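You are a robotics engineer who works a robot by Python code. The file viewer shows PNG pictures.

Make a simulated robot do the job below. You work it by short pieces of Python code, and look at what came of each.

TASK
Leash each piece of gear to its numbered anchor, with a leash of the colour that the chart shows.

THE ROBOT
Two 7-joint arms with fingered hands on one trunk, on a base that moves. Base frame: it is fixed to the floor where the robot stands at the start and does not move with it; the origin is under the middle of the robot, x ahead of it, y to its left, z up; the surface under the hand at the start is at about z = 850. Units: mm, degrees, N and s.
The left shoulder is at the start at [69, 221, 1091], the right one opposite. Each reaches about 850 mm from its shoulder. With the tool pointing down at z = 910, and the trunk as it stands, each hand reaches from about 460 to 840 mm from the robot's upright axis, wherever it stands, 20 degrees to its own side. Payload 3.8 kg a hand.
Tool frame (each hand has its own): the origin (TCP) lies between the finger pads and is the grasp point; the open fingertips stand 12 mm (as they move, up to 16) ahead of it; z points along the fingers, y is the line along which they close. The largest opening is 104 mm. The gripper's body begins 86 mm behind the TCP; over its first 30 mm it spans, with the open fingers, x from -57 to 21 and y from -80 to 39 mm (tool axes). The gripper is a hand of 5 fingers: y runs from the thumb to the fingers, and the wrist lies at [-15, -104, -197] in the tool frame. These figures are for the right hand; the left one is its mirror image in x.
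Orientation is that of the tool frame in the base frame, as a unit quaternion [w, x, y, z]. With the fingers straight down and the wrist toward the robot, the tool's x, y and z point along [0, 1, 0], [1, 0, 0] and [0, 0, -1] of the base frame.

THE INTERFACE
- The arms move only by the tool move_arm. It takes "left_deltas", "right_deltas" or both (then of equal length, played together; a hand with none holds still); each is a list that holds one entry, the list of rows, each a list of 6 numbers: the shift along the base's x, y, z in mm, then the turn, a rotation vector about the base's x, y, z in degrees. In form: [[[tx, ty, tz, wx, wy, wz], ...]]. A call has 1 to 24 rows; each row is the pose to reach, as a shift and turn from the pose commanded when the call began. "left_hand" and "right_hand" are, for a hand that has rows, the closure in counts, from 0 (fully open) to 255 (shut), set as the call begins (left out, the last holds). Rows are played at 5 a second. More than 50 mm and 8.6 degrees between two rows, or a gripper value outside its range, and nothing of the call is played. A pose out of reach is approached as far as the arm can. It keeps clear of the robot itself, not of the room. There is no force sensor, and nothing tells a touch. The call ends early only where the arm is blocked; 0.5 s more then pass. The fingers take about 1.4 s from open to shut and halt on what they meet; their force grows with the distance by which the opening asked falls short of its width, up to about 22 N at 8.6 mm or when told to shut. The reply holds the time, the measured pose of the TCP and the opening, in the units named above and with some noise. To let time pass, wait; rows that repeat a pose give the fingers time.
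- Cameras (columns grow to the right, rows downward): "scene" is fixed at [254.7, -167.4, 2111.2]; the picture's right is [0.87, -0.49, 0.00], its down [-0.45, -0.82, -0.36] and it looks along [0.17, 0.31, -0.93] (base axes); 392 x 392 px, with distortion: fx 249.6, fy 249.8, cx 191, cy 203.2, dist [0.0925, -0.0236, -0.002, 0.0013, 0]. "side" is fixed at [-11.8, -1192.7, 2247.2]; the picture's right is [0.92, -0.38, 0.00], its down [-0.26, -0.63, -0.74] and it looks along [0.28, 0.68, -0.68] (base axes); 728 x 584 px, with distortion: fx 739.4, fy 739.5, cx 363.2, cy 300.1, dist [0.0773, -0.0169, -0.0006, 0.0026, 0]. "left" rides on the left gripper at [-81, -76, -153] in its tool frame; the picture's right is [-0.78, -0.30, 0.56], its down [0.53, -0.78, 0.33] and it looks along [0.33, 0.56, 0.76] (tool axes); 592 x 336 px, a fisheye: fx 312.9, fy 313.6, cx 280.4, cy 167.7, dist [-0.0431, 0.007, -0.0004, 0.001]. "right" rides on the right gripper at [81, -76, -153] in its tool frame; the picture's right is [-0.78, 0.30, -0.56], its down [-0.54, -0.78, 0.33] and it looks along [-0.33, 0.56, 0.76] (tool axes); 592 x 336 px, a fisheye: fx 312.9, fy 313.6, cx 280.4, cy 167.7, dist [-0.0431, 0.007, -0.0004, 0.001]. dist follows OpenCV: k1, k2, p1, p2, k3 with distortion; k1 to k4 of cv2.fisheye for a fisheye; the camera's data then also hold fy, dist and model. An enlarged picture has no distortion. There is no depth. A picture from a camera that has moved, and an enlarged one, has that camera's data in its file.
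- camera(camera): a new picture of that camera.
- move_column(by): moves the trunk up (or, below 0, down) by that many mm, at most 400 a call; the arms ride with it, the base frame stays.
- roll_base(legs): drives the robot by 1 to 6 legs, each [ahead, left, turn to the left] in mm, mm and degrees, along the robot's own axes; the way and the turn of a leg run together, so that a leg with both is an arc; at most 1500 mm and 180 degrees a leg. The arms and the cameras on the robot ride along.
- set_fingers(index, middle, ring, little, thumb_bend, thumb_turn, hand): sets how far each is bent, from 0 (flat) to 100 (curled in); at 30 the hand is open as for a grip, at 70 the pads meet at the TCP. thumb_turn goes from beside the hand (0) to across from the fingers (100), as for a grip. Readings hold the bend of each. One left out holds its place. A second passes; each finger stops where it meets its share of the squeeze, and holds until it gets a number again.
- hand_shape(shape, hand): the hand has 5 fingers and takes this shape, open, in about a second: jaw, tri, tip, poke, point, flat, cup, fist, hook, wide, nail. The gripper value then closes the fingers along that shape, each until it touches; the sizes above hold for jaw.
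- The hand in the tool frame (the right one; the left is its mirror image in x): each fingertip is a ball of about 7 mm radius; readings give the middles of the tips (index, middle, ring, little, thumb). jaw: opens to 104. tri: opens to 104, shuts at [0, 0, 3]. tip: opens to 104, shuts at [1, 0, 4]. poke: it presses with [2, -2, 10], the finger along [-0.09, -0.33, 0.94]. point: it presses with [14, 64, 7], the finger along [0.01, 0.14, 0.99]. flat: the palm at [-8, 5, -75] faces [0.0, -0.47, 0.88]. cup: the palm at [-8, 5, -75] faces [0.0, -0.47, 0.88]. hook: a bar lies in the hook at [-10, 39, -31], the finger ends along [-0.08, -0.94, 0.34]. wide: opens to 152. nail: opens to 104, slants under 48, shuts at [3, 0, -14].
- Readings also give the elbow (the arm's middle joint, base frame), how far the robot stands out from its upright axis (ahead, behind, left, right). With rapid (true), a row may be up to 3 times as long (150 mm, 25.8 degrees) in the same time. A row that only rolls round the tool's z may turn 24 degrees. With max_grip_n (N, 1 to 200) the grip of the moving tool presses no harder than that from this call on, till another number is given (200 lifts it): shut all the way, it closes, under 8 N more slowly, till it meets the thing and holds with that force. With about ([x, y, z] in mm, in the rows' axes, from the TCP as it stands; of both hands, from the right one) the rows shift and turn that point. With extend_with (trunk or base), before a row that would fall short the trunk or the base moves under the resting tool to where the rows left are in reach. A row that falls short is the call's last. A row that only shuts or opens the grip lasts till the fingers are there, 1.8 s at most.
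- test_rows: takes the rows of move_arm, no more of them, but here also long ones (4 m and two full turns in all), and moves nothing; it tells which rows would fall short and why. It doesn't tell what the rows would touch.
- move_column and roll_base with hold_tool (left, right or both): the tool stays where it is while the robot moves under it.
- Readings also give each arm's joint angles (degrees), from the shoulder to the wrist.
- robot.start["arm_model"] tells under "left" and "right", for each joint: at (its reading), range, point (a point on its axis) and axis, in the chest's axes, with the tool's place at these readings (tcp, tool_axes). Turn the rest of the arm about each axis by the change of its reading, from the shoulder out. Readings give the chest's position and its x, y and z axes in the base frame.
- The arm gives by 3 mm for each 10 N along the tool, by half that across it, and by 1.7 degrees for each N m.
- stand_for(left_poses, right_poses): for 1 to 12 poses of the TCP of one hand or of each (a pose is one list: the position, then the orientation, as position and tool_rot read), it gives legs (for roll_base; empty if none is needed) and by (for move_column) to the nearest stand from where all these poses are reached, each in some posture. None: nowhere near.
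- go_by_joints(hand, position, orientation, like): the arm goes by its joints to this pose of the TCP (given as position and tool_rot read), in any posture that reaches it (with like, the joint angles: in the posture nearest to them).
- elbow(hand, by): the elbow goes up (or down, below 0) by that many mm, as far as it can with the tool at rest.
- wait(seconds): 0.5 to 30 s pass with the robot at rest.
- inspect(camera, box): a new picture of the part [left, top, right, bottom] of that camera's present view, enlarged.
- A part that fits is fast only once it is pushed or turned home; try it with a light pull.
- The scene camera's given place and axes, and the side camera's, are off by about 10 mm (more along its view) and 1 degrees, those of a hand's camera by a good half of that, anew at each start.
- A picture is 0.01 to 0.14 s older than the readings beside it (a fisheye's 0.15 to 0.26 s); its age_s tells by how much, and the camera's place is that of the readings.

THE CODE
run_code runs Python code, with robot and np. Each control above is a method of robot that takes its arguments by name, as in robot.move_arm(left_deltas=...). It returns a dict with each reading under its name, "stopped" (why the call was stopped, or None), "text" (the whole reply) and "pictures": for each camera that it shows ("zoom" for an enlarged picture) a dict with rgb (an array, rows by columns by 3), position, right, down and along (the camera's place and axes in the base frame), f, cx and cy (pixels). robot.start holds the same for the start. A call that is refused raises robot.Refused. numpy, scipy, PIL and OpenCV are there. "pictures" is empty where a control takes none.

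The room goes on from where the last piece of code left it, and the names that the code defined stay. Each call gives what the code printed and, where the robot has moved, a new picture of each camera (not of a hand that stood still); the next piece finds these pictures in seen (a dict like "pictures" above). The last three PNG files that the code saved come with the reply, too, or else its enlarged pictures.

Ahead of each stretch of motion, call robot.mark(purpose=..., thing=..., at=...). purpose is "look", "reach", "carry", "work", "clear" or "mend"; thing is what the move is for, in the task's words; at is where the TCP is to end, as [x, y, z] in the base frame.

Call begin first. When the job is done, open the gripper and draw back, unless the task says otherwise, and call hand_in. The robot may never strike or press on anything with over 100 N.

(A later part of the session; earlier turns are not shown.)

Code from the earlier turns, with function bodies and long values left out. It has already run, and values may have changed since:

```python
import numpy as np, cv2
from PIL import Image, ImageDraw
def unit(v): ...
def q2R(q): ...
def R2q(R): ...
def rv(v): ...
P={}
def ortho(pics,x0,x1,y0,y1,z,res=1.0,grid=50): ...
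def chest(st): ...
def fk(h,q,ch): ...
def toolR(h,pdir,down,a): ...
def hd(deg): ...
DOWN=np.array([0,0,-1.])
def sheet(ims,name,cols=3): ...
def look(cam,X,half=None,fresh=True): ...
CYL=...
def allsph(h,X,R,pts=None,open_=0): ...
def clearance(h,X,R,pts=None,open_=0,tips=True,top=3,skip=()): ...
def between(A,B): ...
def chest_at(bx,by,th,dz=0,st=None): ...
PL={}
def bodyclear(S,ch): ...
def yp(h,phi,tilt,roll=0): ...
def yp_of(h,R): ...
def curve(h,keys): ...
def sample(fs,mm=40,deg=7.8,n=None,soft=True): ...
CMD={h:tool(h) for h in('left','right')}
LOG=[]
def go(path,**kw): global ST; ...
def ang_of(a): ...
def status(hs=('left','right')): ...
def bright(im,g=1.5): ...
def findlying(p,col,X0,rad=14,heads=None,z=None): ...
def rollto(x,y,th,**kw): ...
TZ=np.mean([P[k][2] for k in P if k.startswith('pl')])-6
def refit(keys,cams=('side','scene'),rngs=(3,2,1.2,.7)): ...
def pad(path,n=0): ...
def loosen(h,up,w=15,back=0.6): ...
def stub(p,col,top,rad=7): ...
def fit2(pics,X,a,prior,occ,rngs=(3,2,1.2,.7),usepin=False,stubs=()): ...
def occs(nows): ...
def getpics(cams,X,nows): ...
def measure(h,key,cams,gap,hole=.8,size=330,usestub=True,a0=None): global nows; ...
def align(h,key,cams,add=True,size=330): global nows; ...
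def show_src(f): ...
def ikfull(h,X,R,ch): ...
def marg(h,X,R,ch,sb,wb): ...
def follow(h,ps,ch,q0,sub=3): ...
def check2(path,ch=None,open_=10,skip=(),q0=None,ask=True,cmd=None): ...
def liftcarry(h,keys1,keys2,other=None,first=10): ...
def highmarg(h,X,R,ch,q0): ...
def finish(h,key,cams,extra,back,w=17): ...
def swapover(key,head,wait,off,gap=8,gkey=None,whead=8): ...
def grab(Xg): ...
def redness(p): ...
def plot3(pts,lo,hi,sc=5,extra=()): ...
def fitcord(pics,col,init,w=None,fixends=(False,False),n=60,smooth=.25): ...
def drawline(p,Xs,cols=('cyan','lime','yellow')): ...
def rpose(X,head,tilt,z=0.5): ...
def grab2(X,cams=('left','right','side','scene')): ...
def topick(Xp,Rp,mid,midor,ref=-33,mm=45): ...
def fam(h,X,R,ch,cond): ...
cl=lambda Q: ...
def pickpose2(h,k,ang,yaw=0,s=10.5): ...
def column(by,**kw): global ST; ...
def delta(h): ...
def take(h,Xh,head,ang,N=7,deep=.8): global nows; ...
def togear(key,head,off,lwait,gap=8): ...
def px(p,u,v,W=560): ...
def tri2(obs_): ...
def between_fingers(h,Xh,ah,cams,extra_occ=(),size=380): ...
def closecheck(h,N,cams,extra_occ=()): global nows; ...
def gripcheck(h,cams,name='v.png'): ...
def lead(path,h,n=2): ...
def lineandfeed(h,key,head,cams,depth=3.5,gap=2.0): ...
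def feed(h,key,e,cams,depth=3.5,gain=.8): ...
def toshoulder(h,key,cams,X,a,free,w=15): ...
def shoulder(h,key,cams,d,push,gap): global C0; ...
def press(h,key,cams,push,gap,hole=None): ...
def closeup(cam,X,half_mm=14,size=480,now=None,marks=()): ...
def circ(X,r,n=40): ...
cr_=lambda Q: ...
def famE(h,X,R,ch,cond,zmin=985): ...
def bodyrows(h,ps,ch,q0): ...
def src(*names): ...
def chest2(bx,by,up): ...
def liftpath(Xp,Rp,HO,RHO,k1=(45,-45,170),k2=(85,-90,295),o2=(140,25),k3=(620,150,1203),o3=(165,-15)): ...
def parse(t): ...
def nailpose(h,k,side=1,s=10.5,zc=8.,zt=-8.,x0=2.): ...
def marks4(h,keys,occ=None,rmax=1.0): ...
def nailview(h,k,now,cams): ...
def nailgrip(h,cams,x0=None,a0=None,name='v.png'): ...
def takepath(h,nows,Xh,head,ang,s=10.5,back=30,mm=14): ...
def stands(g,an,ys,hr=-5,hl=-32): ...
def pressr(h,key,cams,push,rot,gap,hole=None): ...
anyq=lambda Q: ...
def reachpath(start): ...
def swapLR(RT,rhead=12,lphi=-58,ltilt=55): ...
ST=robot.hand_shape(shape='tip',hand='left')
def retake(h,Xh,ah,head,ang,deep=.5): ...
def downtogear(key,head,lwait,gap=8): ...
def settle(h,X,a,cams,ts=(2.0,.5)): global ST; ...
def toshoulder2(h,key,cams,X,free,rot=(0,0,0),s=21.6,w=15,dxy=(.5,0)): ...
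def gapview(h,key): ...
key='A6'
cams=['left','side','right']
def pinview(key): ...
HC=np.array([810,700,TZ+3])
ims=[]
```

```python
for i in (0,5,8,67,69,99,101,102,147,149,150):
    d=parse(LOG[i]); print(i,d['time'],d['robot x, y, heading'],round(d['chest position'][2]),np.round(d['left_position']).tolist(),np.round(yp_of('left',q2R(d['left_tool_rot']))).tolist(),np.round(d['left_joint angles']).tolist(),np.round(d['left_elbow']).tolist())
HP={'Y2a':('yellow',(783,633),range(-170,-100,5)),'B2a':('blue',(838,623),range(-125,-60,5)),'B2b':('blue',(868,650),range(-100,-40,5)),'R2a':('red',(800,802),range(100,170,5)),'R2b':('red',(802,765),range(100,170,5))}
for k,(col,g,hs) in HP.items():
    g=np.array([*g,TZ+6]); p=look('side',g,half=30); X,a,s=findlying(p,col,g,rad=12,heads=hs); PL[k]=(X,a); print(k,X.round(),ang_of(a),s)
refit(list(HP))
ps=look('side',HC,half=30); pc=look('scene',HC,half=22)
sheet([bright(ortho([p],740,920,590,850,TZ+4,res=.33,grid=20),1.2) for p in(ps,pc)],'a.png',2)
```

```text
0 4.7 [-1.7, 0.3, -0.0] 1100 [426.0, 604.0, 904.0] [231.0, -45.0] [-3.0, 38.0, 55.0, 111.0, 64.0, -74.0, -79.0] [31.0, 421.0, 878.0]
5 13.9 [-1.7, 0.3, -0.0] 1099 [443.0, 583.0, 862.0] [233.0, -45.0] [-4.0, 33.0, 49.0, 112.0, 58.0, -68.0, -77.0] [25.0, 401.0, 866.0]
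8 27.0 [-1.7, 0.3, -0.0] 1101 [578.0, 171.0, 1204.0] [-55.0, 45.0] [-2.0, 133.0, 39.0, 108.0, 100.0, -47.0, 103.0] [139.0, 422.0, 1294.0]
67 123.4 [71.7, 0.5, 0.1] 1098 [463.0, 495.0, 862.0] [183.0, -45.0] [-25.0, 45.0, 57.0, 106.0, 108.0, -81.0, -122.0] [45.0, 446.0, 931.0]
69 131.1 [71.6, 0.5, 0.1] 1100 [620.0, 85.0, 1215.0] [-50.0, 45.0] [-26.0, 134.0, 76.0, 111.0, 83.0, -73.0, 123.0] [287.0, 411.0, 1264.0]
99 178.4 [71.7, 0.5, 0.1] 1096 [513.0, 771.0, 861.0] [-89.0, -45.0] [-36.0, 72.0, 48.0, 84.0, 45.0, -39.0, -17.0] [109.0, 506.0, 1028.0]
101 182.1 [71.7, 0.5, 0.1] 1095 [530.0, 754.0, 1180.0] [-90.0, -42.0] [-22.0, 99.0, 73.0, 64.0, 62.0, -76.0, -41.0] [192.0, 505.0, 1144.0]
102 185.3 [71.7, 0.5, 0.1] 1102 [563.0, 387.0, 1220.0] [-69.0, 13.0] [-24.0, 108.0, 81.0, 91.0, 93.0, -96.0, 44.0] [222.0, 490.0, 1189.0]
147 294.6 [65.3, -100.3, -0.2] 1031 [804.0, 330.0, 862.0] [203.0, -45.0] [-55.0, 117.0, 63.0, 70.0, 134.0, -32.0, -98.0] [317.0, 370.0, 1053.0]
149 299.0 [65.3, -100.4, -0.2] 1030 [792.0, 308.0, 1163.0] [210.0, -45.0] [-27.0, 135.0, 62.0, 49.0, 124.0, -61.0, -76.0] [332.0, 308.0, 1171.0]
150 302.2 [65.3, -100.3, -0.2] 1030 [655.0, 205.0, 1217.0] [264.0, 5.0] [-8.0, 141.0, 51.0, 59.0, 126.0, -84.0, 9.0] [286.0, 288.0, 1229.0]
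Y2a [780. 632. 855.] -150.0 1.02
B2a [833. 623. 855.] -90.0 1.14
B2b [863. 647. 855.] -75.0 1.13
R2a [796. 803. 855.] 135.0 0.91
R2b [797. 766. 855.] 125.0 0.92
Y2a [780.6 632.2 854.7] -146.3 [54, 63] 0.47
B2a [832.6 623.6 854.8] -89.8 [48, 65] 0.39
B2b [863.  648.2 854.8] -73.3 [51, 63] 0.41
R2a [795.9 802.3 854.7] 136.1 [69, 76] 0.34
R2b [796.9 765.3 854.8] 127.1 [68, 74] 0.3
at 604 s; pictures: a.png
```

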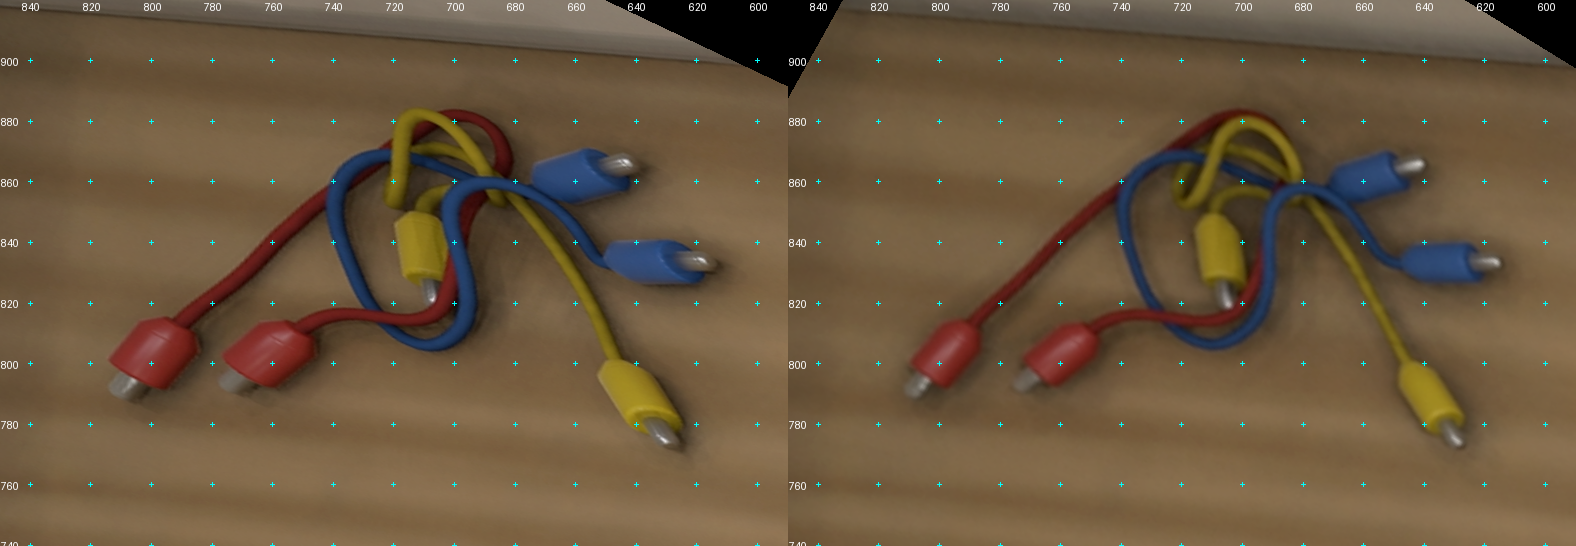

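```python
CYL['G5']=(*P['G5'][:2],10,933.5); CYL['G7']=(*P['G7'][:2],12,914); CYL['G7n']=(*P['G7'][:2],8,925.5); CYL['G8']=(*P['G8'][:2],14,908); CYL['G8n']=(*P['G8'][:2],11.5,935.5)
def room(h,key,ang,head,extra=(),roll=6):
    R=toolR(h,DOWN,hd(head),ang); out=[]
    for z,o,r in((18,0,0),(18,5,0),(22,0,roll),(23,8,roll)):
        R2=rv(hd(head)*r*(1 if h=='right' else -1))@R; X=P[key]+[0,0,z]-R2@[0,.9,3.3]
        out.append(clearance(h,X,R2,open_=o,skip=(key,key+'n','bar','shelf'),top=1)[0])
    return out
for ang in(54,42):
    for head in(-25,-15,-5,5): print(ang,head,room('right','G6',ang,head))
```

```text
54 -25 [(1.7, 'G5', 'indexm'), (0.6, 'G5', 'indexm'), (5.0, 'pG5', 'indexm'), (2.9, 'pG5', 'indexm')]
54 -15 [(6.9, 'G5', 'indexDIP'), (5.0, 'G5', 'indexDIP'), (9.3, 'G5', 'indexDIP'), (7.4, 'G5', 'indexDIP')]
54 -5 [(8.3, 'pG7', 'thumbIP'), (6.6, 'pG7', 'thumbIP'), (7.5, 'pG7', 'thumbIP'), (4.9, 'pG7', 'thumbIP')]
54 5 [(3.8, 'pG7', 'thumbIP'), (1.8, 'pG7', 'thumbIP'), (2.8, 'pG7', 'thumbIP'), (-0.2, 'pG7', 'thumbIP')]
42 -25 [(0.7, 'pG5', 'midPIP'), (0.7, 'pG5', 'midPIP'), (4.4, 'pG5', 'indexm'), (2.2, 'pG5', 'indexm')]
42 -15 [(4.8, 'pG5', 'midPIP'), (4.8, 'pG5', 'midPIP'), (9.3, 'pG5', 'midPIP'), (7.8, 'pG5', 'indexDIP')]
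42 -5 [(7.0, 'pG7', 'thumbIP'), (5.3, 'pG7', 'thumbIP'), (5.9, 'pG7', 'thumbIP'), (3.2, 'pG7', 'thumbIP')]
42 5 [(3.3, 'pG7', 'thumbIP'), (1.3, 'pG7', 'thumbIP'), (2.1, 'pG7', 'thumbIP'), (-1.1, 'pG7', 'thumbIP')]
at 604 s; pictures: none, as the robot has not moved
```

```python
def chest3(by,dz=0):
    c,R=chest_at(71+.072*by,by,0); t=-dz/60
    return c+np.array([25,0,-66])*t, rv([0,5.3*t,0])@R
clb=lambda Q:(Q[:,2]>0)&(Q[:,0]<40)
for k,side in(('B2a',1),('Y2a',1),('R2a',-1)):
    X,R=nailpose('left',k,side=side,zc=7.5,zt=-14.6,x0=2.8,s=9.5); print(k,X.round(),yp_of('left',R),clearance('left',X,R,open_=14,tips=False,skip=('table',)))
    for by in(250,330,410,490):
        print('  ',by,[famE('left',X,R,chest3(by,dz),clb) for dz in(0,-60)])
```

```text
B2a [833. 636. 842.] (np.float64(-89.80000000000001), np.float64(0.0)) [(23.9, 'back wall', 'indexPIP'), (49.0, 'mech', 'flange'), (130.0, 'gear4', 'cam')]
   250 [(-1, [-66, 148, 38, 41, 136, -34, -5], [413, 612, 1127], 231), (11, [-54, 136, 54, 56, 109, -43, 9], [402, 657, 1084], 235)]
   330 [(1, [-65, 146, 50, 55, 105, -35, 22], [416, 696, 1134], 229), (9, [-54, 138, 60, 67, -86, 46, -153], [412, 731, 1086], 230)]
   410 [(-2, [-68, 149, 60, 62, -93, 41, -141], [431, 761, 1127], 225), (5, [-61, 141, 72, 72, -101, 53, -140], [433, 794, 1070], 226)]
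   490 [(-8, [-73, 155, 69, 63, 75, -48, 49], [450, 812, 1111], 220), (-1, [-65, 148, 79, 73, 72, -59, 49], [460, 841, 1060], 211)]
Y2a [791. 639. 842.] (np.float64(213.7), np.float64(0.0)) [(47.7, 'mech', 'flange'), (54.3, 'back wall', 'litMCP'), (83.0, 'left wall', 'wrist')]
   250 [None, (-1, [-67, 148, 57, 16, -24, 79, 101], [442, 606, 1039], 225)]
   330 [(-5, [-71, 151, 41, 31, -8, 61, 102], [429, 676, 1108], 233), (8, [-57, 139, 56, 50, -32, 61, 116], [418, 726, 1077], 230)]
   410 [(-2, [-68, 149, 51, 49, 154, -50, -64], [429, 764, 1126], 228), (7, [-56, 140, 61, 62, -42, 54, 129], [426, 802, 1082], 225)]
   490 [(-4, [-70, 151, 60, 56, -41, 45, 131], [442, 831, 1121], 223), (4, [-61, 143, 72, 68, 123, -52, -36], [445, 866, 1068], 222)]
R2a [801. 798. 842.] (np.float64(-43.900000000000006), np.float64(0.0)) [(16.8, 'left wall', 'litMCP'), (34.6, 'mech', 'flange'), (77.5, 'back wall', 'indexPIP')]
   250 [(-6, [-72, 153, 9, 21, 147, -43, 35], [421, 601, 1094], 244), (11, [-53, 136, 45, 44, -85, 52, -130], [399, 661, 1082], 239)]
   330 [(3, [-63, 143, 40, 50, 91, -48, 67], [404, 714, 1139], 237), (14, [-51, 133, 52, 63, -101, 60, -113], [393, 751, 1091], 242)]
   410 [(4, [-62, 143, 48, 62, -102, 56, -99], [411, 791, 1144], 233), (13, [-52, 134, 58, 73, -108, 68, -102], [405, 824, 1092], 237)]
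   490 [(0, [-64, 147, 54, 68, -107, 64, -90], [428, 851, 1143], 222), (8, [-56, 139, 66, 78, -112, 76, -93], [429, 885, 1085], 226)]
at 604 s; pictures: none, as the robot has not moved
```

```python
crb=lambda Q:(Q[:,2]<0)&(Q[:,0]>20)
for k,side in(('B2a',1),('Y2a',1),('R2a',-1)):
    X,R=nailpose('left',k,side=side,zc=7.5,zt=-14.6,x0=2.8,s=9.5); print(k)
    for by in(280,340,400,460):
        print('  ',by,[famE('left',X,R,chest3(by,dz),crb) for dz in(0,-60)])
ch=chest3(0)
print('mirror check',famE('left',np.array([615,-20,985.]),toolR('left',DOWN,hd(-8),54),ch,crb),famE('right',np.array([615,20,985.]),toolR('right',DOWN,hd(8),54),ch,cr_))
print(famE('left',np.array([615,-20,985.]),toolR('left',DOWN,hd(-8),54),ch,clb))
```

```text
B2a
   280 [(46, [101, 40, -101, 48, 90, -45, 12], [403, 666, 1086], 266), (59, [107, 47, -88, 61, 79, -56, 16], [402, 698, 1028], 268)]
   340 [(54, [80, 35, -57, 56, 54, -61, 17], [405, 710, 1017], 251), (57, [107, 45, -87, 68, 73, -58, 27], [414, 749, 1027], 263)]
   400 [(58, [94, 35, -87, 61, 66, -53, 33], [421, 767, 1065], 259), (54, [110, 41, -93, 72, 71, -59, 37], [431, 793, 1038], 247)]
   460 [(53, [95, 30, -88, 63, 62, -56, 41], [438, 804, 1065], 250), (53, [110, 36, -92, 73, 68, -62, 44], [451, 828, 1038], 233)]
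Y2a
   280 [None, (34, [101, 40, -69, 36, -74, 79, 116], [423, 671, 1012], 259)]
   340 [(33, [79, 25, -24, 35, -115, 82, 116], [422, 675, 1015], 237), (48, [112, 44, -99, 52, -54, 66, 124], [416, 746, 1043], 253)]
   400 [(46, [96, 36, -91, 48, -61, 60, 126], [420, 771, 1073], 262), (50, [107, 44, -88, 61, 114, -64, -44], [424, 803, 1028], 258)]
   460 [(52, [88, 33, -73, 54, 99, -62, -43], [427, 818, 1042], 251), (54, [107, 41, -88, 66, 109, -61, -36], [437, 850, 1027], 251)]
R2a
   280 [(35, [101, 42, -105, 37, 73, -55, 52], [397, 675, 1086], 271), (49, [110, 51, -94, 53, 63, -66, 54], [389, 712, 1036], 273)]
   340 [(50, [96, 45, -90, 52, 57, -64, 63], [390, 748, 1073], 276), (45, [114, 52, -100, 64, 63, -70, 65], [391, 774, 1047], 270)]
   400 [(47, [99, 44, -97, 61, 57, -68, 73], [399, 803, 1083], 276), (42, [118, 49, -105, 72, 64, -73, 74], [402, 825, 1059], 258)]
   460 [(44, [103, 40, -102, 67, 58, -71, 82], [414, 849, 1094], 263), (37, [118, 45, -104, 76, 62, -78, 82], [419, 870, 1061], 247)]
mirror check (24, [86, 44, -70, 120, -124, 47, 145], [363, 404, 1042], 198) (24, [121, 45, -108, 120, 55, -27, -14], [354, -404, 1164], 200)
(10, [-54, 137, 68, 120, 53, -25, -9], [356, 402, 1181], 193)
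at 604 s; pictures: none, as the robot has not moved
```

```python
ch=chest(ST); X0,R0=CMD['left']
def jointpath(h,qa,qb,ch,n=16):
    L=[]
    for t in np.linspace(0,1,n):
        q=np.array(qa)+(np.array(qb)-qa)*t; X,R,pt,_=fk(h,q,ch); S=allsph(h,X,R,pt,10); o='right' if h=='left' else 'left'
        L.append((X,clearance(h,X,R,pt,open_=10,top=1)[0],bodyclear(S,ch),between(S,allsph(o,*CMD[o],fk(o,ST[o+'_joint angles'],ch)[2]))[0],pt[3]))
    Xs=np.array([l[0] for l in L]); d=unit(Xs[-1]-Xs[0]); dev=np.linalg.norm((Xs-Xs[0])-np.outer((Xs-Xs[0])@d,d),axis=1).max()
    return dict(dev=round(dev),length=round(np.linalg.norm(np.diff(Xs,axis=0),axis=1).sum()),zmin=round(Xs[:,2].min()),xmax=round(Xs[:,0].max()),clear=min(l[1] for l in L),body=round(min(l[2] for l in L)),other=min(l[3] for l in L),elbowz=round(min(l[4][2] for l in L)))
for A,oa in(((610,10,1040),(-38,40)),((600,120,1060),(-45,30)),((620,220,1060),(-55,20))):
    p0=sample({'left':curve('left',[(0,X0,R0,-36),(.3,X0+[-8,5,48],R0),(1,np.array(A,float),oa)])},mm=34); qa=follow('left',p0['left'],ch,ST['left_joint angles'])[-1][0]
    for B,ob in(((740,20,1060),(-88,0)),((700,150,1060),(-85,0)),((680,260,1060),(-85,0))):
        s=ikfull('left',np.array(B,float),yp('left',*ob),ch); Q=s['Q'].reshape(-1,7); M=s['M'].ravel(); ok=crb(Q)&(Q[:,5]<0)&(M>22); qb=Q[ok][np.abs(Q[ok]-qa).max(1).argmin()]
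        print(A,B,qa.round(),qb.round(),jointpath('left',qa,qb,ch))
```

```text
(610, 10, 1040) (740, 20, 1060) [-36. 110.  60. 128.  58. -71. 128.] [ 93.  33. -45.  71.  49. -92.  24.] {'dev': 288, 'length': 684, 'zmin': 958, 'xmax': 740, 'clear': (57.9, 'gear3', 'elbow'), 'body': 176, 'other': 230.1, 'elbowz': 991}
(610, 10, 1040) (700, 150, 1060) [-36. 110.  60. 128.  58. -71. 128.] [ 87.  47. -35.  76.  53. -93.  15.] {'dev': 177, 'length': 542, 'zmin': 1001, 'xmax': 700, 'clear': (90.5, 'gear2', 'elbow'), 'body': 176, 'other': 230.1, 'elbowz': 1017}
(610, 10, 1040) (680, 260, 1060) [-36. 110.  60. 128.  58. -71. 128.] [ 89.  56. -35.  66.  59. -88.   2.] {'dev': 112, 'length': 510, 'zmin': 1018, 'xmax': 680, 'clear': (119.8, 'gear2', 'elbow'), 'body': 176, 'other': 230.1, 'elbowz': 1041}
(600, 120, 1060) (740, 20, 1060) [-29.  97.  60. 117.  71. -72.  91.] [ 93.  33. -45.  71.  49. -92.  24.] {'dev': 162, 'length': 566, 'zmin': 950, 'xmax': 740, 'clear': (44.1, 'pA1', 'indextip'), 'body': 242, 'other': 240.4, 'elbowz': 982}
(600, 120, 1060) (700, 150, 1060) [-29.  97.  60. 117.  71. -72.  91.] [ 87.  47. -35.  76.  53. -93.  15.] {'dev': 177, 'length': 415, 'zmin': 991, 'xmax': 700, 'clear': (86.8, 'gear3', 'elbow'), 'body': 242, 'other': 331.0, 'elbowz': 1008}
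(600, 120, 1060) (680, 260, 1060) [-29.  97.  60. 117.  71. -72.  91.] [ 85.  52. -25.  66.  53. -92.  -1.] {'dev': 130, 'length': 399, 'zmin': 1010, 'xmax': 680, 'clear': (100.4, 'gear2', 'elbow'), 'body': 242, 'other': 334.3, 'elbowz': 1020}
(620, 220, 1060) (740, 20, 1060) [-29.  99.  59.  96.  82. -69.  57.] [ 93.  33. -45.  71.  49. -92.  24.] {'dev': 145, 'length': 626, 'zmin': 918, 'xmax': 740, 'clear': (35.3, 'pA1', 'indextip'), 'body': 258, 'other': 240.4, 'elbowz': 985}
(620, 220, 1060) (700, 150, 1060) [-29.  99.  59.  96.  82. -69.  57.] [ 87.  47. -35.  76.  53. -93.  15.] {'dev': 107, 'length': 452, 'zmin': 968, 'xmax': 700, 'clear': (87.7, 'gear3', 'elbow'), 'body': 280, 'other': 331.0, 'elbowz': 1010}
(620, 220, 1060) (680, 260, 1060) [-29.  99.  59.  96.  82. -69.  57.] [ 85.  52. -25.  66.  53. -92.  -1.] {'dev': 178, 'length': 411, 'zmin': 988, 'xmax': 680, 'clear': (101.3, 'gear2', 'elbow'), 'body': 286, 'other': 395.2, 'elbowz': 1022}
at 604 s; pictures: none, as the robot has not moved
```

```python
def quick(h,qa,qb,ch,n=12):
    Xs=np.array([fk(h,np.array(qa)+(np.array(qb)-qa)*t,ch)[0] for t in np.linspace(0,1,n)]); d=unit(Xs[-1]-Xs[0])
    return np.linalg.norm(np.diff(Xs,axis=0),axis=1).sum(),np.linalg.norm((Xs-Xs[0])-np.outer((Xs-Xs[0])@d,d),axis=1).max(),Xs[:,2].min()
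res=[]
for A in((620,-20,1020),(600,30,1040),(570,60,1030),(560,120,1040)):
  for oa in((-38,42),(-55,30),(-70,20)):
    p0=sample({'left':curve('left',[(0,X0,R0,-36),(.3,X0+[-8,5,48],R0),(1,np.array(A,float),oa)])},mm=34); t=follow('left',p0['left'],ch,ST['left_joint angles']); qa=t[-1][0]
    if min(x[1] for x in t)<1: continue
    for B in((740,60,1050),(700,120,1050),(660,150,1050),(620,150,1050)):
      for ob in((-88,0),(-75,10)):
        s=ikfull('left',np.array(B,float),yp('left',*ob),ch); Q=s['Q'].reshape(-1,7); M=s['M'].ravel(); ok=crb(Q)&(Q[:,5]<0)&(M>20)
        for qb in Q[ok][::3]:
            L,dev,zm=quick('left',qa,qb,ch); res.append((L+np.linalg.norm(np.array(A)-X0)+np.linalg.norm(np.array(B)-[791,67,950])+dev,round(L),round(dev),round(zm),A,oa,B,ob,qa.round(),qb.round()))
res.sort(key=lambda r:r[0])
for r in res[:8]: print(round(r[0]),*r[1:])
```

```text
613 98 24 1023 (560, 120, 1040) (-55, 30) (620, 150, 1050) (-75, 10) [-28.  85.  61. 124.  74. -70.  77.] [105.  75. -69.  99.  78. -78.  41.]
618 144 38 1016 (570, 60, 1030) (-38, 42) (620, 150, 1050) (-75, 10) [-33.  92.  59. 136.  55. -71. 119.] [105.  75. -69.  99.  78. -78.  41.]
623 103 31 1018 (560, 120, 1040) (-38, 42) (620, 150, 1050) (-75, 10) [-31.  81.  62. 133.  59. -70. 104.] [105.  75. -69.  99.  78. -78.  41.]
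626 149 41 1022 (570, 60, 1030) (-55, 30) (620, 150, 1050) (-75, 10) [-30.  94.  59. 127.  71. -68.  90.] [105.  75. -69.  99.  78. -78.  41.]
629 159 34 1010 (570, 60, 1030) (-55, 30) (620, 150, 1050) (-75, 10) [-30.  94.  59. 127.  71. -68.  90.] [ 142.   75. -113.   99.   86.  -70.   43.]
633 159 38 1002 (570, 60, 1030) (-38, 42) (620, 150, 1050) (-75, 10) [-33.  92.  59. 136.  55. -71. 119.] [ 142.   75. -113.   99.   86.  -70.   43.]
633 154 43 1006 (570, 60, 1030) (-38, 42) (620, 150, 1050) (-88, 0) [-33.  92.  59. 136.  55. -71. 119.] [117.  74. -83.  97.  81. -77.  26.]
637 116 31 1015 (560, 120, 1040) (-55, 30) (620, 150, 1050) (-88, 0) [-28.  85.  61. 124.  74. -70.  77.] [117.  74. -83.  97.  81. -77.  26.]
at 604 s; pictures: none, as the robot has not moved
```

```python
COL='blue'
A=np.array([570,60,1035.]); B=np.array([620,150,1055.]); RB=yp('left',-88,0)
p0=sample({'left':curve('left',[(0,X0,R0,-36),(.3,X0+[-8,5,48],R0),(1,A,(-40,40))])},mm=34); check2(p0,open_=6,skip=('pA6',))
go(p0)
qa=np.array(ST['left_joint angles']); s=ikfull('left',B,RB,chest(ST)); Q=s['Q'].reshape(-1,7); M=s['M'].ravel(); ok=crb(Q)&(Q[:,5]<0)&(M>25)
qb=min(Q[ok],key=lambda q:sum(quick('left',qa,q,chest(ST))[:2])+.3*np.abs(q-qa).max()); print(qa,qb.round(),jointpath('left',qa,qb,chest(ST)))
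```

```text
left 9 rows; margin 8 at 0 err 0.0 step 9 end q [-32, 92, 60, 134, 58, -71, 115] elbow [157.0, 286.0, 1112.0] clear ((16.8, 'pA5', 'ringPIP'), 0) body 175
between arms ((98.5, 'cam', 'ringPIP'), 0)
robot: every row is in reach
[-24.9  90.5  54.  134.4  60.1 -71.7 112. ] [108.  73. -72.  97.  79. -81.  26.] {'dev': 39, 'length': 143, 'zmin': 1019, 'xmax': 620, 'clear': (127.4, 'pA1', 'indextip'), 'body': 183, 'other': 281.8, 'elbowz': 1069}
at 606 s; pictures: scene, left, side
```

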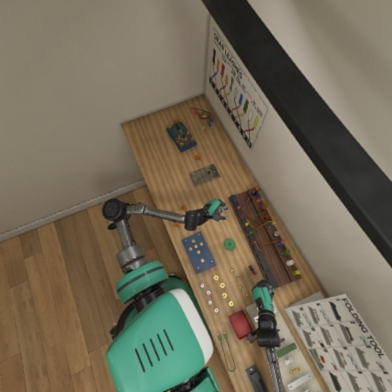

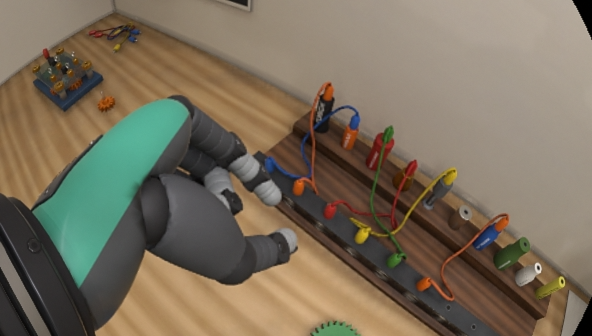

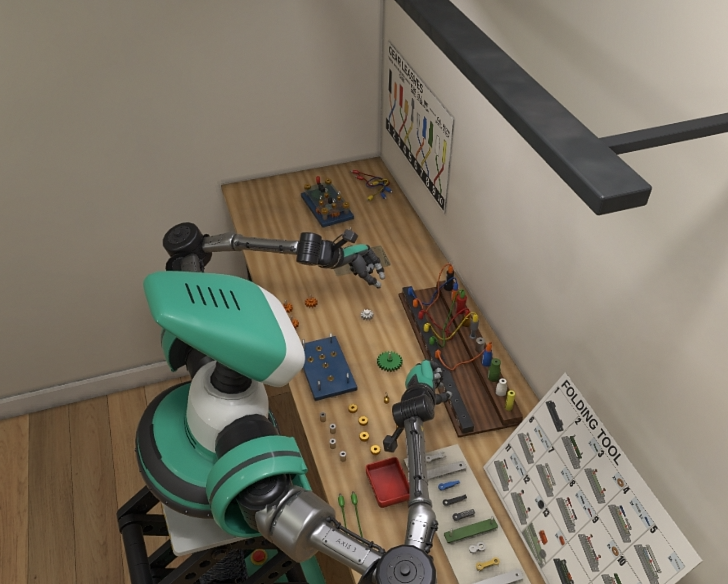

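```python
Xn,Rn=nailpose('left','B2a',side=1,zc=7.5,zt=-14.6,x0=2.8,s=9.5)
robot.mark(purpose='reach',thing='blue leash plug',at=Xn.round(1).tolist())
ST=robot.go_by_joints(hand='left',position=B.tolist(),orientation=[float(v) for v in R2q(RB)],like=[float(v) for v in qb]); LOG.append(ST['text']); CMD['left']=(B,RB)
print(ST['stopped'],ST['text'].split('\n')[0]); status()
BY=350; BX=71+.072*BY; b=ST['robot x, y, heading']; dB=np.array([BX-b[0],BY-b[1],0])
TR=Xn+[-28,-25,190]-dB
path=sample({'left':curve('left',[(0,*CMD['left'],-88),(1,TR,Rn)])},mm=40); qe=check2(path,open_=10)
for t in np.linspace(0,1,5):
    c=chest_at(b[0]+dB[0]*t,b[1]+dB[1]*t,0)
    print(clearance('left',TR+dB*t,Rn,fk('left',qe['left'],c)[2],open_=70,top=2),clearance('right',CMD['right'][0]+dB*t,CMD['right'][1],fk('right',ST['right_joint angles'],c)[2],top=1))
```

```text
None time: 610.5
left cmd [ 620.  150. 1055.] read off [ 0.4 -0.3 -0.1] [ 0.2  0.  -0.2] cam off [-0.7  0.8 -0.5] [ 0.2 -0.1 -0.2] w 19.9 q [-18, 113, 42, 97, 95, -63, 27] elbow [205, 256, 1201]
right cmd [ 564.7 -282.3 1000. ] read off [-0.7 -0.3  2.4] [-0.6 -0.1 -0.8] cam off [-0.6  0.5  2.4] [-0.5  0.1 -0.8] w 17.6 q [107, 64, -90, 131, 68, -35, -35] elbow [278, -696, 1113]
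left 6 rows; margin 3 at 5 err 0.0 step 8 end q [-48, 144, 59, 65, 101, -57, 27] elbow [343.0, 146.0, 1212.0] clear ((48.8, 'back wall', 'indexPIP'), 5) body 198
between arms ((244.0, 'cam', 'litPIP'), 5)
robot: every row is in reach
[(33.8, 'back wall', 'indexPIP'), (69.1, 'pG3', 'indextip')] [(118.6, 'bar', 'thumbtip')]
[(34.3, 'back wall', 'indexPIP'), (75.6, 'pG1', 'indextip')] [(116.5, 'pA6', 'indextip')]
[(34.9, 'back wall', 'indexPIP'), (166.1, 'knob', 'thumbtip')] [(106.8, 'post3', 'cam')]
[(35.4, 'back wall', 'indexPIP'), (134.0, 'mech', 'thumbtip')] [(107.1, 'post1', 'cam')]
[(35.9, 'back wall', 'indexPIP'), (107.1, 'mech', 'thumbtip')] [(123.7, 'gear1', 'cam')]
at 610 s; pictures: scene, left, side
```

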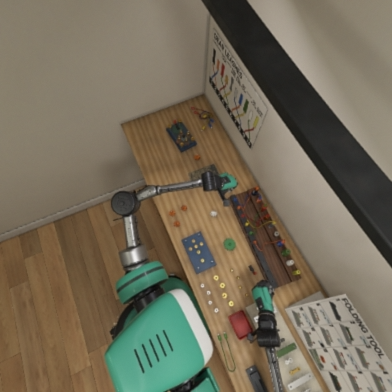

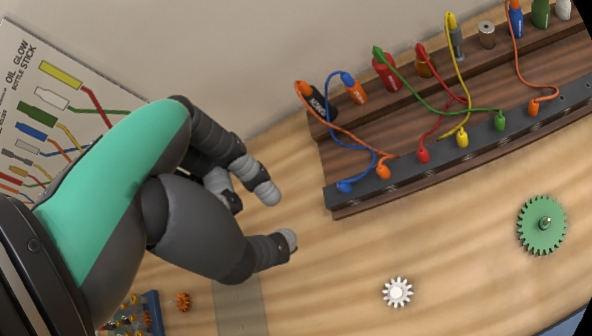

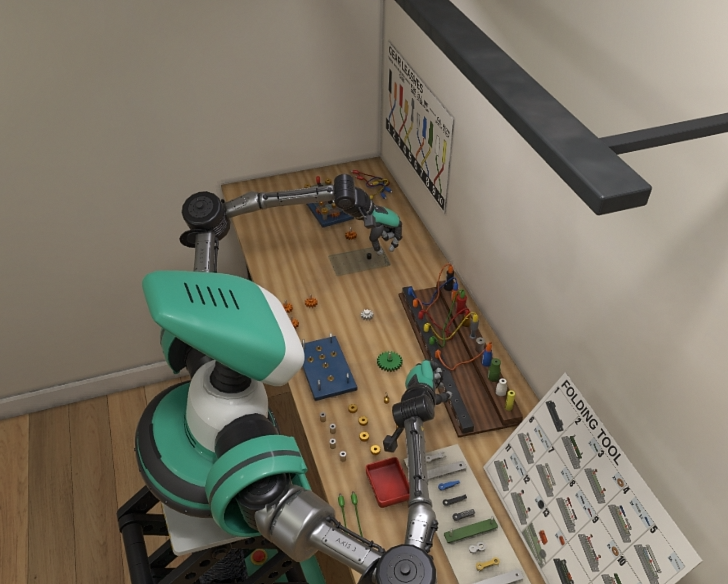

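```python
print(LOG[-1])
am=robot.start['arm_model']
for h in('left','right'):
    print(h); 
    for j in (am[h]['joints'] if isinstance(am[h],dict) and 'joints' in am[h] else am[h]): print(j if not isinstance(j,str) else (j,am[h][j]))
```

```text
time: 610.5
left_position: [620.4, 149.7, 1054.9]
left_tool_rot: [-0.001, 0.696, 0.718, 0.001]
left_grip_width: 19.9
left_shape: tip
left_bend: [63.0, 93.0, 95.0, 96.0, 62.0, 100.0]
left_fingertips: [[-0.6, 15.8, 4.1], [7.4, -4.0, -47.1], [24.8, -6.8, -54.1], [36.1, -8.1, -62.8], [-0.1, -17.4, 3.5]]
left_joint angles: [-17.8, 112.7, 41.5, 97.3, 95.0, -63.4, 26.7]
left_elbow: [204.6, 256.1, 1201.4]
right_position: [564.0, -282.6, 1002.4]
right_tool_rot: [0.454, -0.058, 0.889, 0.024]
right_grip_width: 17.6
right_shape: tip
right_bend: [63.0, 93.0, 95.0, 96.0, 63.0, 100.0]
right_fingertips: [[0.0, 16.2, 4.5], [-7.8, -4.2, -48.2], [-24.6, -7.7, -56.2], [-36.3, -8.5, -62.5], [-0.3, -17.1, 3.1]]
right_joint angles: [107.3, 63.5, -89.7, 131.2, 67.9, -35.4, -34.9]
right_elbow: [277.5, -696.1, 1112.7]
trunk travel left (down, up): [-179.0, 278.0]
robot x, y, heading: [53.2, -228.5, 0.1]
stands out: [609.0, 371.0, 555.0, 531.0]
chest position: [80.8, -226.3, 1104.8]
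chest axes: [[0.9802, -0.0008, -0.1982], [0.0008, 1.0, 0.0], [0.1982, -0.0002, 0.9802]]
left
('at', [11.13, 72.39, 57.97, 112.94, 83.97, -112.48, 8.42])
('range', [[-66.0, 170.0], [-23.0, 147.0], [-147.0, 147.0], [2.0, 144.0], [-164.0, 164.0], [-115.0, 115.0], [-172.0, 172.0]])
('point', [[39.7, 151.9, 0.2], [39.7, 220.9, 0.2], [44.8, 304.5, -25.7], [67.5, 506.9, -59.9], [106.1, 521.6, 41.0], [175.8, 491.4, 250.7], [217.3, 491.3, 214.6]])
('axis', [[0.0, -1.0, -0.0001], [0.9811, 0.0, 0.1933], [-0.0585, -0.9532, 0.2967], [0.9295, -0.1604, -0.3321], [-0.3125, 0.1355, -0.9402], [-0.0971, -0.9891, -0.1103], [-0.7536, 0.0007, 0.6573]])
('slides', [False, False, False, False, False, False, False])
('tcp', [318.7, 476.2, 79.2])
('tool_axes', [[0.0009, 1.0, 0.0], [0.9785, -0.0009, 0.2063], [0.2063, -0.0002, -0.9785]])
right
('at', [114.17, 11.2, -66.32, 91.79, -114.85, 107.65, -108.45])
('range', [[-66.0, 170.0], [-23.0, 147.0], [-147.0, 147.0], [2.0, 144.0], [-164.0, 164.0], [-115.0, 115.0], [-172.0, 172.0]])
('point', [[39.7, -152.2, 0.2], [39.7, -221.3, 0.2], [118.1, -238.3, 35.4], [300.9, -251.4, 130.5], [324.2, -161.5, 187.6], [317.5, 40.1, 282.7], [358.9, 40.1, 246.6]])
('axis', [[0.0, -1.0, -0.0001], [0.4096, 0.0001, -0.9123], [0.8949, -0.1942, 0.4018], [-0.4463, -0.3942, 0.8034], [-0.0302, 0.9039, 0.4267], [-0.624, 0.3164, -0.7145], [0.7533, 0.0003, -0.6577]])
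('slides', [False, False, False, False, False, False, False])
('tcp', [460.3, 55.2, 111.2])
('tool_axes', [[-0.0002, 1.0, 0.0002], [0.9786, 0.0002, 0.2058], [0.2058, 0.0002, -0.9786]])
at 610 s; pictures: none, as the robot has not moved
```

```python
print(ST['chest position'])
clw=lambda Q:(Q[:,2]>0)&(Q[:,0]<40)&(Q[:,5]<0)
def fe(X,R,ch):
    r=famE('left',np.array(X,float),R,ch,clw); return r if r is None or r=='body' else (r[0],r[1])
for by in(200,250,300):
    print('pick',by,[fe(Xn,Rn,chest3(by,dz)) for dz in(-40,-80,-120)])
for dz in(0,-40,-80):
  ch=chest3(-300,dz); print('dz',dz)
  for rel in((560,90),(560,150),(600,150)):
    p=np.array([50+rel[0],-300+rel[1],985.])
    print('  ',rel,'release',fe(p,yp('left',-170,-62),ch),'take54',fe(p,toolR('left',DOWN,hd(10),54),ch),'top',fe(p+[0,0,245],yp('left',-120,-5),ch))
  for hl in(0,15):
    print('   anchor54',hl,[fe(P['A8']+[0,0,18],toolR('left',DOWN,hd(hl),54),chest3(by,dz)) for by in(-260,-330)])
```

```text
[80.8, -226.3, 1104.8]
pick 200 [(5, [-60, 142, 44, 39, 133, -41, -11]), (12, [-54, 134, 58, 48, 113, -48, -2]), (17, [-46, 130, 65, 54, 105, -54, 2])]
pick 250 [(7, [-59, 139, 52, 52, 114, -40, 6]), (13, [-51, 134, 57, 59, 105, -47, 11]), (18, [-48, 129, 70, 63, 95, -56, 13])]
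pick 300 [(7, [-59, 139, 56, 60, 101, -41, 19]), (13, [-52, 134, 63, 66, 94, -49, 22]), (17, [-48, 130, 72, 70, 90, -57, 23])]
dz 0
   (560, 90) release (14, [-48, 125, 57, 130, 24, -37, 15]) take54 (17, [-41, 127, 53, 127, 41, -31, 10]) top (-2, [-40, 149, 91, 75, 102, -84, 17])
   (560, 150) release (13, [-52, 110, 60, 131, 32, -30, -3]) take54 (16, [-35, 116, 46, 128, 50, -26, -6]) top (6, [-39, 141, 90, 78, 104, -85, 11])
   (600, 150) release (21, [-39, 122, 44, 123, 24, -23, 14]) take54 (24, [-38, 123, 46, 119, 53, -21, -7]) top (0, [-42, 147, 90, 66, 103, -84, 6])
   anchor54 0 [(13, [-53, 133, 48, 116, 14, -16, 25]), (20, [-43, 127, 36, 115, -11, -6, 47])]
   anchor54 15 [(9, [-55, 138, 51, 119, 16, -37, 33]), (17, [-49, 128, 43, 120, 13, -28, 31])]
dz -40
   (560, 90) release (11, [-51, 120, 73, 133, 39, -42, 0]) take54 (15, [-49, 121, 74, 129, 56, -42, -8]) top (-5, [-30, 152, 88, 69, 108, -87, 14])
   (560, 150) release (10, [-21, 114, 41, 134, 41, -28, 0]) take54 (14, [-21, 115, 44, 130, 64, -28, -14]) top (2, [-31, 145, 90, 71, 106, -90, 9])
   (600, 150) release (18, [-30, 118, 48, 126, 44, -25, -3]) take54 (23, [-43, 115, 66, 121, 68, -32, -25]) top (-4, [-34, 151, 90, 59, 105, -89, 3])
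   anchor54 0 [(18, [-45, 129, 53, 121, 37, -19, 4]), (24, [-36, 120, 42, 120, 60, -10, -24])]
   anchor54 15 [(13, [-53, 132, 62, 124, 29, -41, 18]), (19, [-39, 123, 46, 125, 29, -30, 16])]
dz -80
   (560, 90) release (10, [-49, 118, 85, 134, 51, -48, -9]) take54 (14, [-47, 119, 85, 130, 65, -49, -14]) top (-10, [-22, 157, 89, 59, 110, -92, 11])
   (560, 150) release (9, [-47, 106, 82, 135, 60, -42, -22]) take54 (13, [11, 132, 21, 131, 81, -14, -14]) top (-2, [-23, 149, 91, 62, 109, -95, 7])
   (600, 150) release (17, [-23, 115, 54, 127, 60, -30, -16]) take54 (22, [-8, 124, 38, 122, 83, -23, -24]) top (-9, [-26, 156, 90, 49, 107, -94, 0])
   anchor54 0 [(20, [-44, 123, 65, 124, 57, -26, -16]), (20, [-41, 111, 61, 124, 78, -23, -44])]
   anchor54 15 [(17, [-42, 130, 64, 127, 40, -43, 13]), (15, [-46, 115, 66, 129, 47, -38, -5])]
at 610 s; pictures: none, as the robot has not moved
```

```python
def chest4(by,dz=-60):
    c0=np.array([30.5,.5,1100.]); t=-dz/60; return np.array([71+.072*by,by,0])+c0+np.array([26,0,-66])*t, rv([0,12+5.3*t,0])
ch=chest4(-300)
for rel in((570,120),(600,150),(600,100)):
    p=np.array([50+rel[0],-300+rel[1],985.])
    print(rel,[(o,famE('left',p+[0,0,245],yp('left',*o),ch,clw)) for o in((-180,-48),(-160,-40),(-52,45))])
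    print('    right low',famE('right',p,toolR('right',DOWN,hd(8),54),ch,cr_),'top',famE('right',p+[0,0,240],toolR('right',DOWN,hd(12),54),ch,cr_))
BY=270; c=chest4(BY); q0=famE('left',Xn,Rn,c,clw)[1]; print(q0)
for top,o in(((740,560,1165),(-130,-25)),((700,500,1190),(-160,-42)),((690,440,1225),(-178,-48))):
    print(top,famE('left',np.array(top,float),yp('left',*o),c,clw))
```

```text
(570, 120) [((-180, -48), (14, [-29, 133, 92, 88, 117, -66, -56], [301, 116, 1177], 110)), ((-160, -40), (7, [-24, 140, 89, 85, 107, -73, -31], [304, 88, 1203], 78)), ((-52, 45), (13, [-25, 134, 91, 97, 86, -83, 107], [295, 112, 1187], 52))]
    right low (36, [132, 26, -100, 108, 65, -35, -12], [397, -621, 1132], 130) top (37, [133, 14, -65, 76, 92, -65, -48], [399, -563, 1161], 90)
(600, 150) [((-180, -48), (14, [-28, 133, 88, 81, 122, -66, -64], [301, 114, 1178], 151)), ((-160, -40), (8, [-27, 139, 89, 79, 107, -74, -38], [312, 89, 1195], 112)), ((-52, 45), (14, [-27, 133, 90, 92, 86, -80, 101], [299, 116, 1179], 92))]
    right low (42, [120, 19, -89, 97, 64, -42, -22], [422, -589, 1085], 153) top (30, [138, 7, -73, 64, 99, -59, -54], [391, -530, 1180], 71)
(600, 100) [((-180, -48), (8, [-29, 139, 90, 81, 118, -64, -58], [317, 92, 1187], 126)), ((-160, -40), (1, [-28, 146, 91, 78, 104, -73, -33], [327, 62, 1204], 106)), ((-52, 45), (7, [-26, 140, 88, 91, 86, -79, 107], [309, 89, 1199], 75))]
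    right low (40, [128, 28, -98, 104, 70, -34, -22], [399, -632, 1115], 150) top (37, [132, 14, -64, 72, 93, -65, -54], [403, -565, 1154], 106)
[-54, 135, 59, 60, 102, -45, 14]
(740, 560, 1165) (12, [-35, 135, 89, 68, 95, -81, -23], [365, 676, 1162], 209)
(700, 500, 1190) (21, [-30, 126, 89, 86, 106, -71, -46], [331, 709, 1155], 168)
(690, 440, 1225) (17, [-30, 130, 91, 83, 118, -68, -63], [341, 694, 1166], 157)
at 610 s; pictures: none, as the robot has not moved
```

```python
BX=71+.072*BY; b=ST['robot x, y, heading']; dB=np.array([BX-b[0],BY-b[1],0])
for t in np.linspace(0,1,6):
    c=chest_at(b[0]+dB[0]*t,b[1]+dB[1]*t,0)
    print([clearance(h,CMD[h][0]+dB*t,CMD[h][1],fk(h,ST[h+'_joint angles'],c)[2],open_=10,top=1) for h in CMD])
rollto(BX,BY,0)
column(-65,hold_tool='both')
ST=robot.hand_shape(shape='nail',hand='left'); LOG.append(ST['text']); status(); print(ST['chest position'],ST['chest axes'][0])
p=look('left',HC,half=60); bright(Image.fromarray(p['rgb']).resize((900,900),Image.BICUBIC),1.2).save('a.png')
```

```text
[[(149.4, 'pA1', 'indextip')], [(117.5, 'crank', 'indextip')]]
[[(177.3, 'pA1', 'indextip')], [(111.6, 'crank', 'thumbtip')]]
[[(172.0, 'knob', 'indextip')], [(108.8, 'pA6', 'thumbtip')]]
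[[(154.9, 'mech', 'indextip')], [(105.1, 'post3', 'cam')]]
[[(116.1, 'mech', 'indextip')], [(117.9, 'pA2', 'thumbtip')]]
[[(93.6, 'left wall', 'elbow')], [(106.9, 'post1', 'cam')]]
base [92.8, 280.8, 0.1] stopped None
chest moved [ 26.5  -0.4 -69.5] [ 0.   5.7 -0. ] None
left cmd [ 659.6  659.3 1055. ] read off [-2.2 -4.1  0.3] [ 0.1 -0.2  0.1] cam off [-4.7 -1.9 -0.3] [ 0.2 -0.2  0.2] w 98.2 q [-7, 113, 48, 95, 99, -75, 24] elbow [258, 759, 1135]
right cmd [ 604.3  227.  1000. ] read off [-1.1 -3.4  2.6] [-0.6 -0.1 -0.6] cam off [ 0.4 -2.7  2.8] [-0.5  0.1 -0.6] w 17.6 q [119, 64, -80, 133, 81, -45, -36] elbow [336, -192, 1061]
[148.1, 278.0, 1035.4] [0.9554, 0.0033, -0.2954]
at 617 s; pictures: scene, right, left, side, a.png
```

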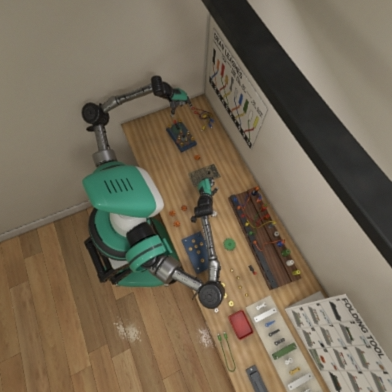

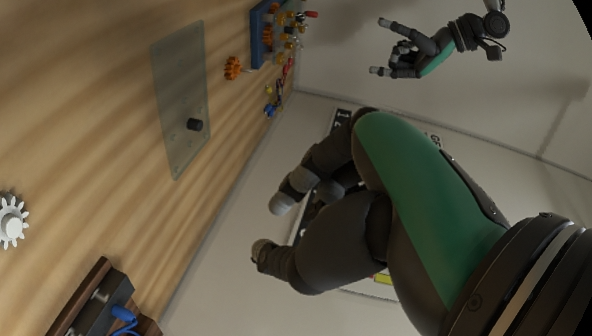

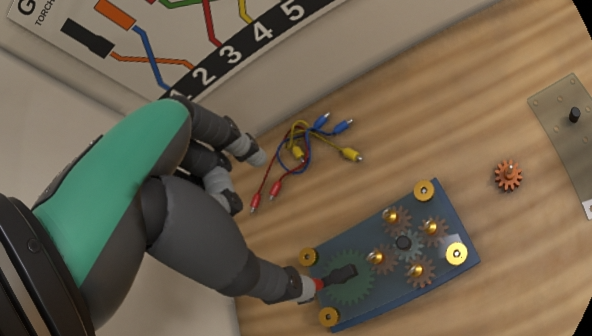

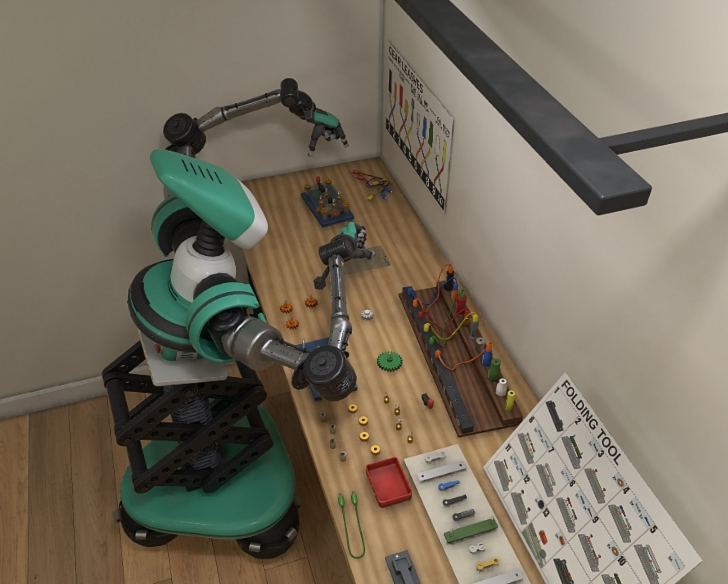

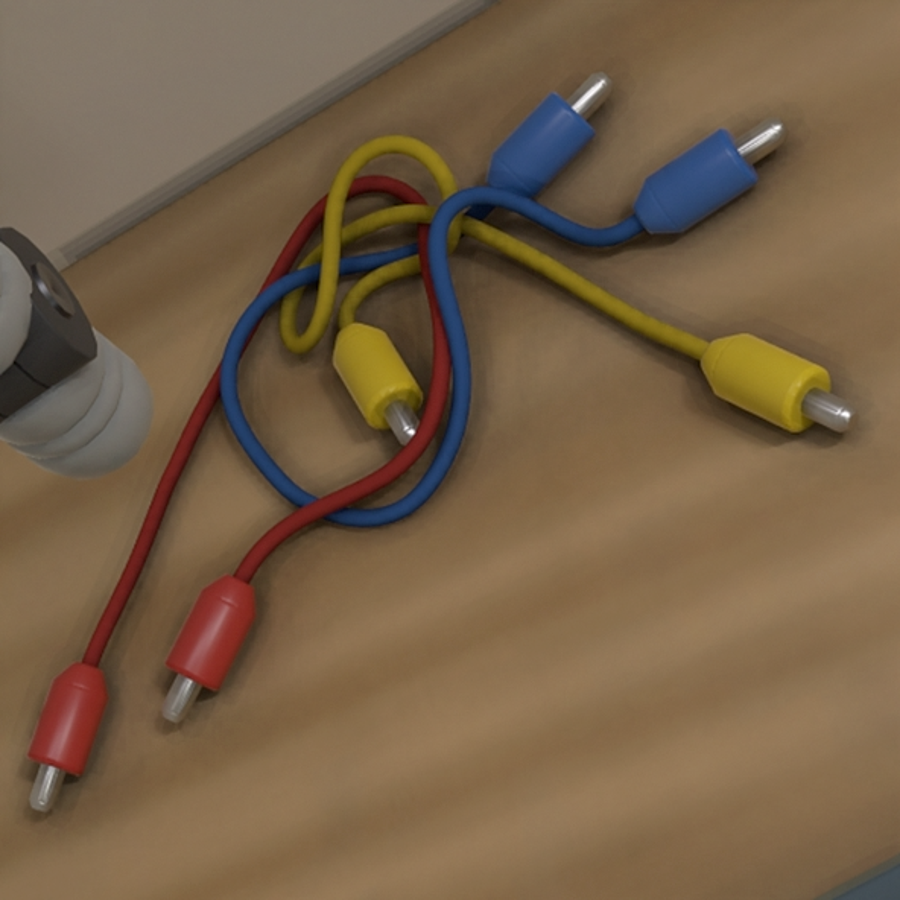

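```python
HK=['B2a','B2b','Y2a','R2a','R2b']
now=marks4('left',HK); off=now[0]-CMD['left'][0]
a=PL['B2a'][1]; pre=Xn+20*a+[0,0,30]-off
path=pad(sample({'left':curve('left',[(0,*CMD['left'],-88),(.5,np.array([785,628,1010.]),Rn),(.8,pre+[-5,0,45],Rn),(1,pre,Rn)])},mm=32),2); check2(path,open_=20)
```

```text
left located: off command [-2.3 -2.1 -0.3] [ 0.22 -0.32  0.29] | camera place moved by [ 2.37 -0.2   0.01  0.   -0.13  0.08] | marks 5 [0.27 0.47 0.37 0.22 0.19]
left 13 rows; margin 10 at 8 err 0.0 step 6 end q [-52, 137, 59, 62, 100, -48, 18] elbow [405.0, 680.0, 1094.0] clear ((18.6, 'back wall', 'indexPIP'), 10) body 214
between arms ((288.1, 'cam', 'indexDIP'), 10)
robot: every row is in reach
at 617 s; pictures: scene, side, 4773_zoom.png, 4775_zoom.png, 4777_zoom.png
```

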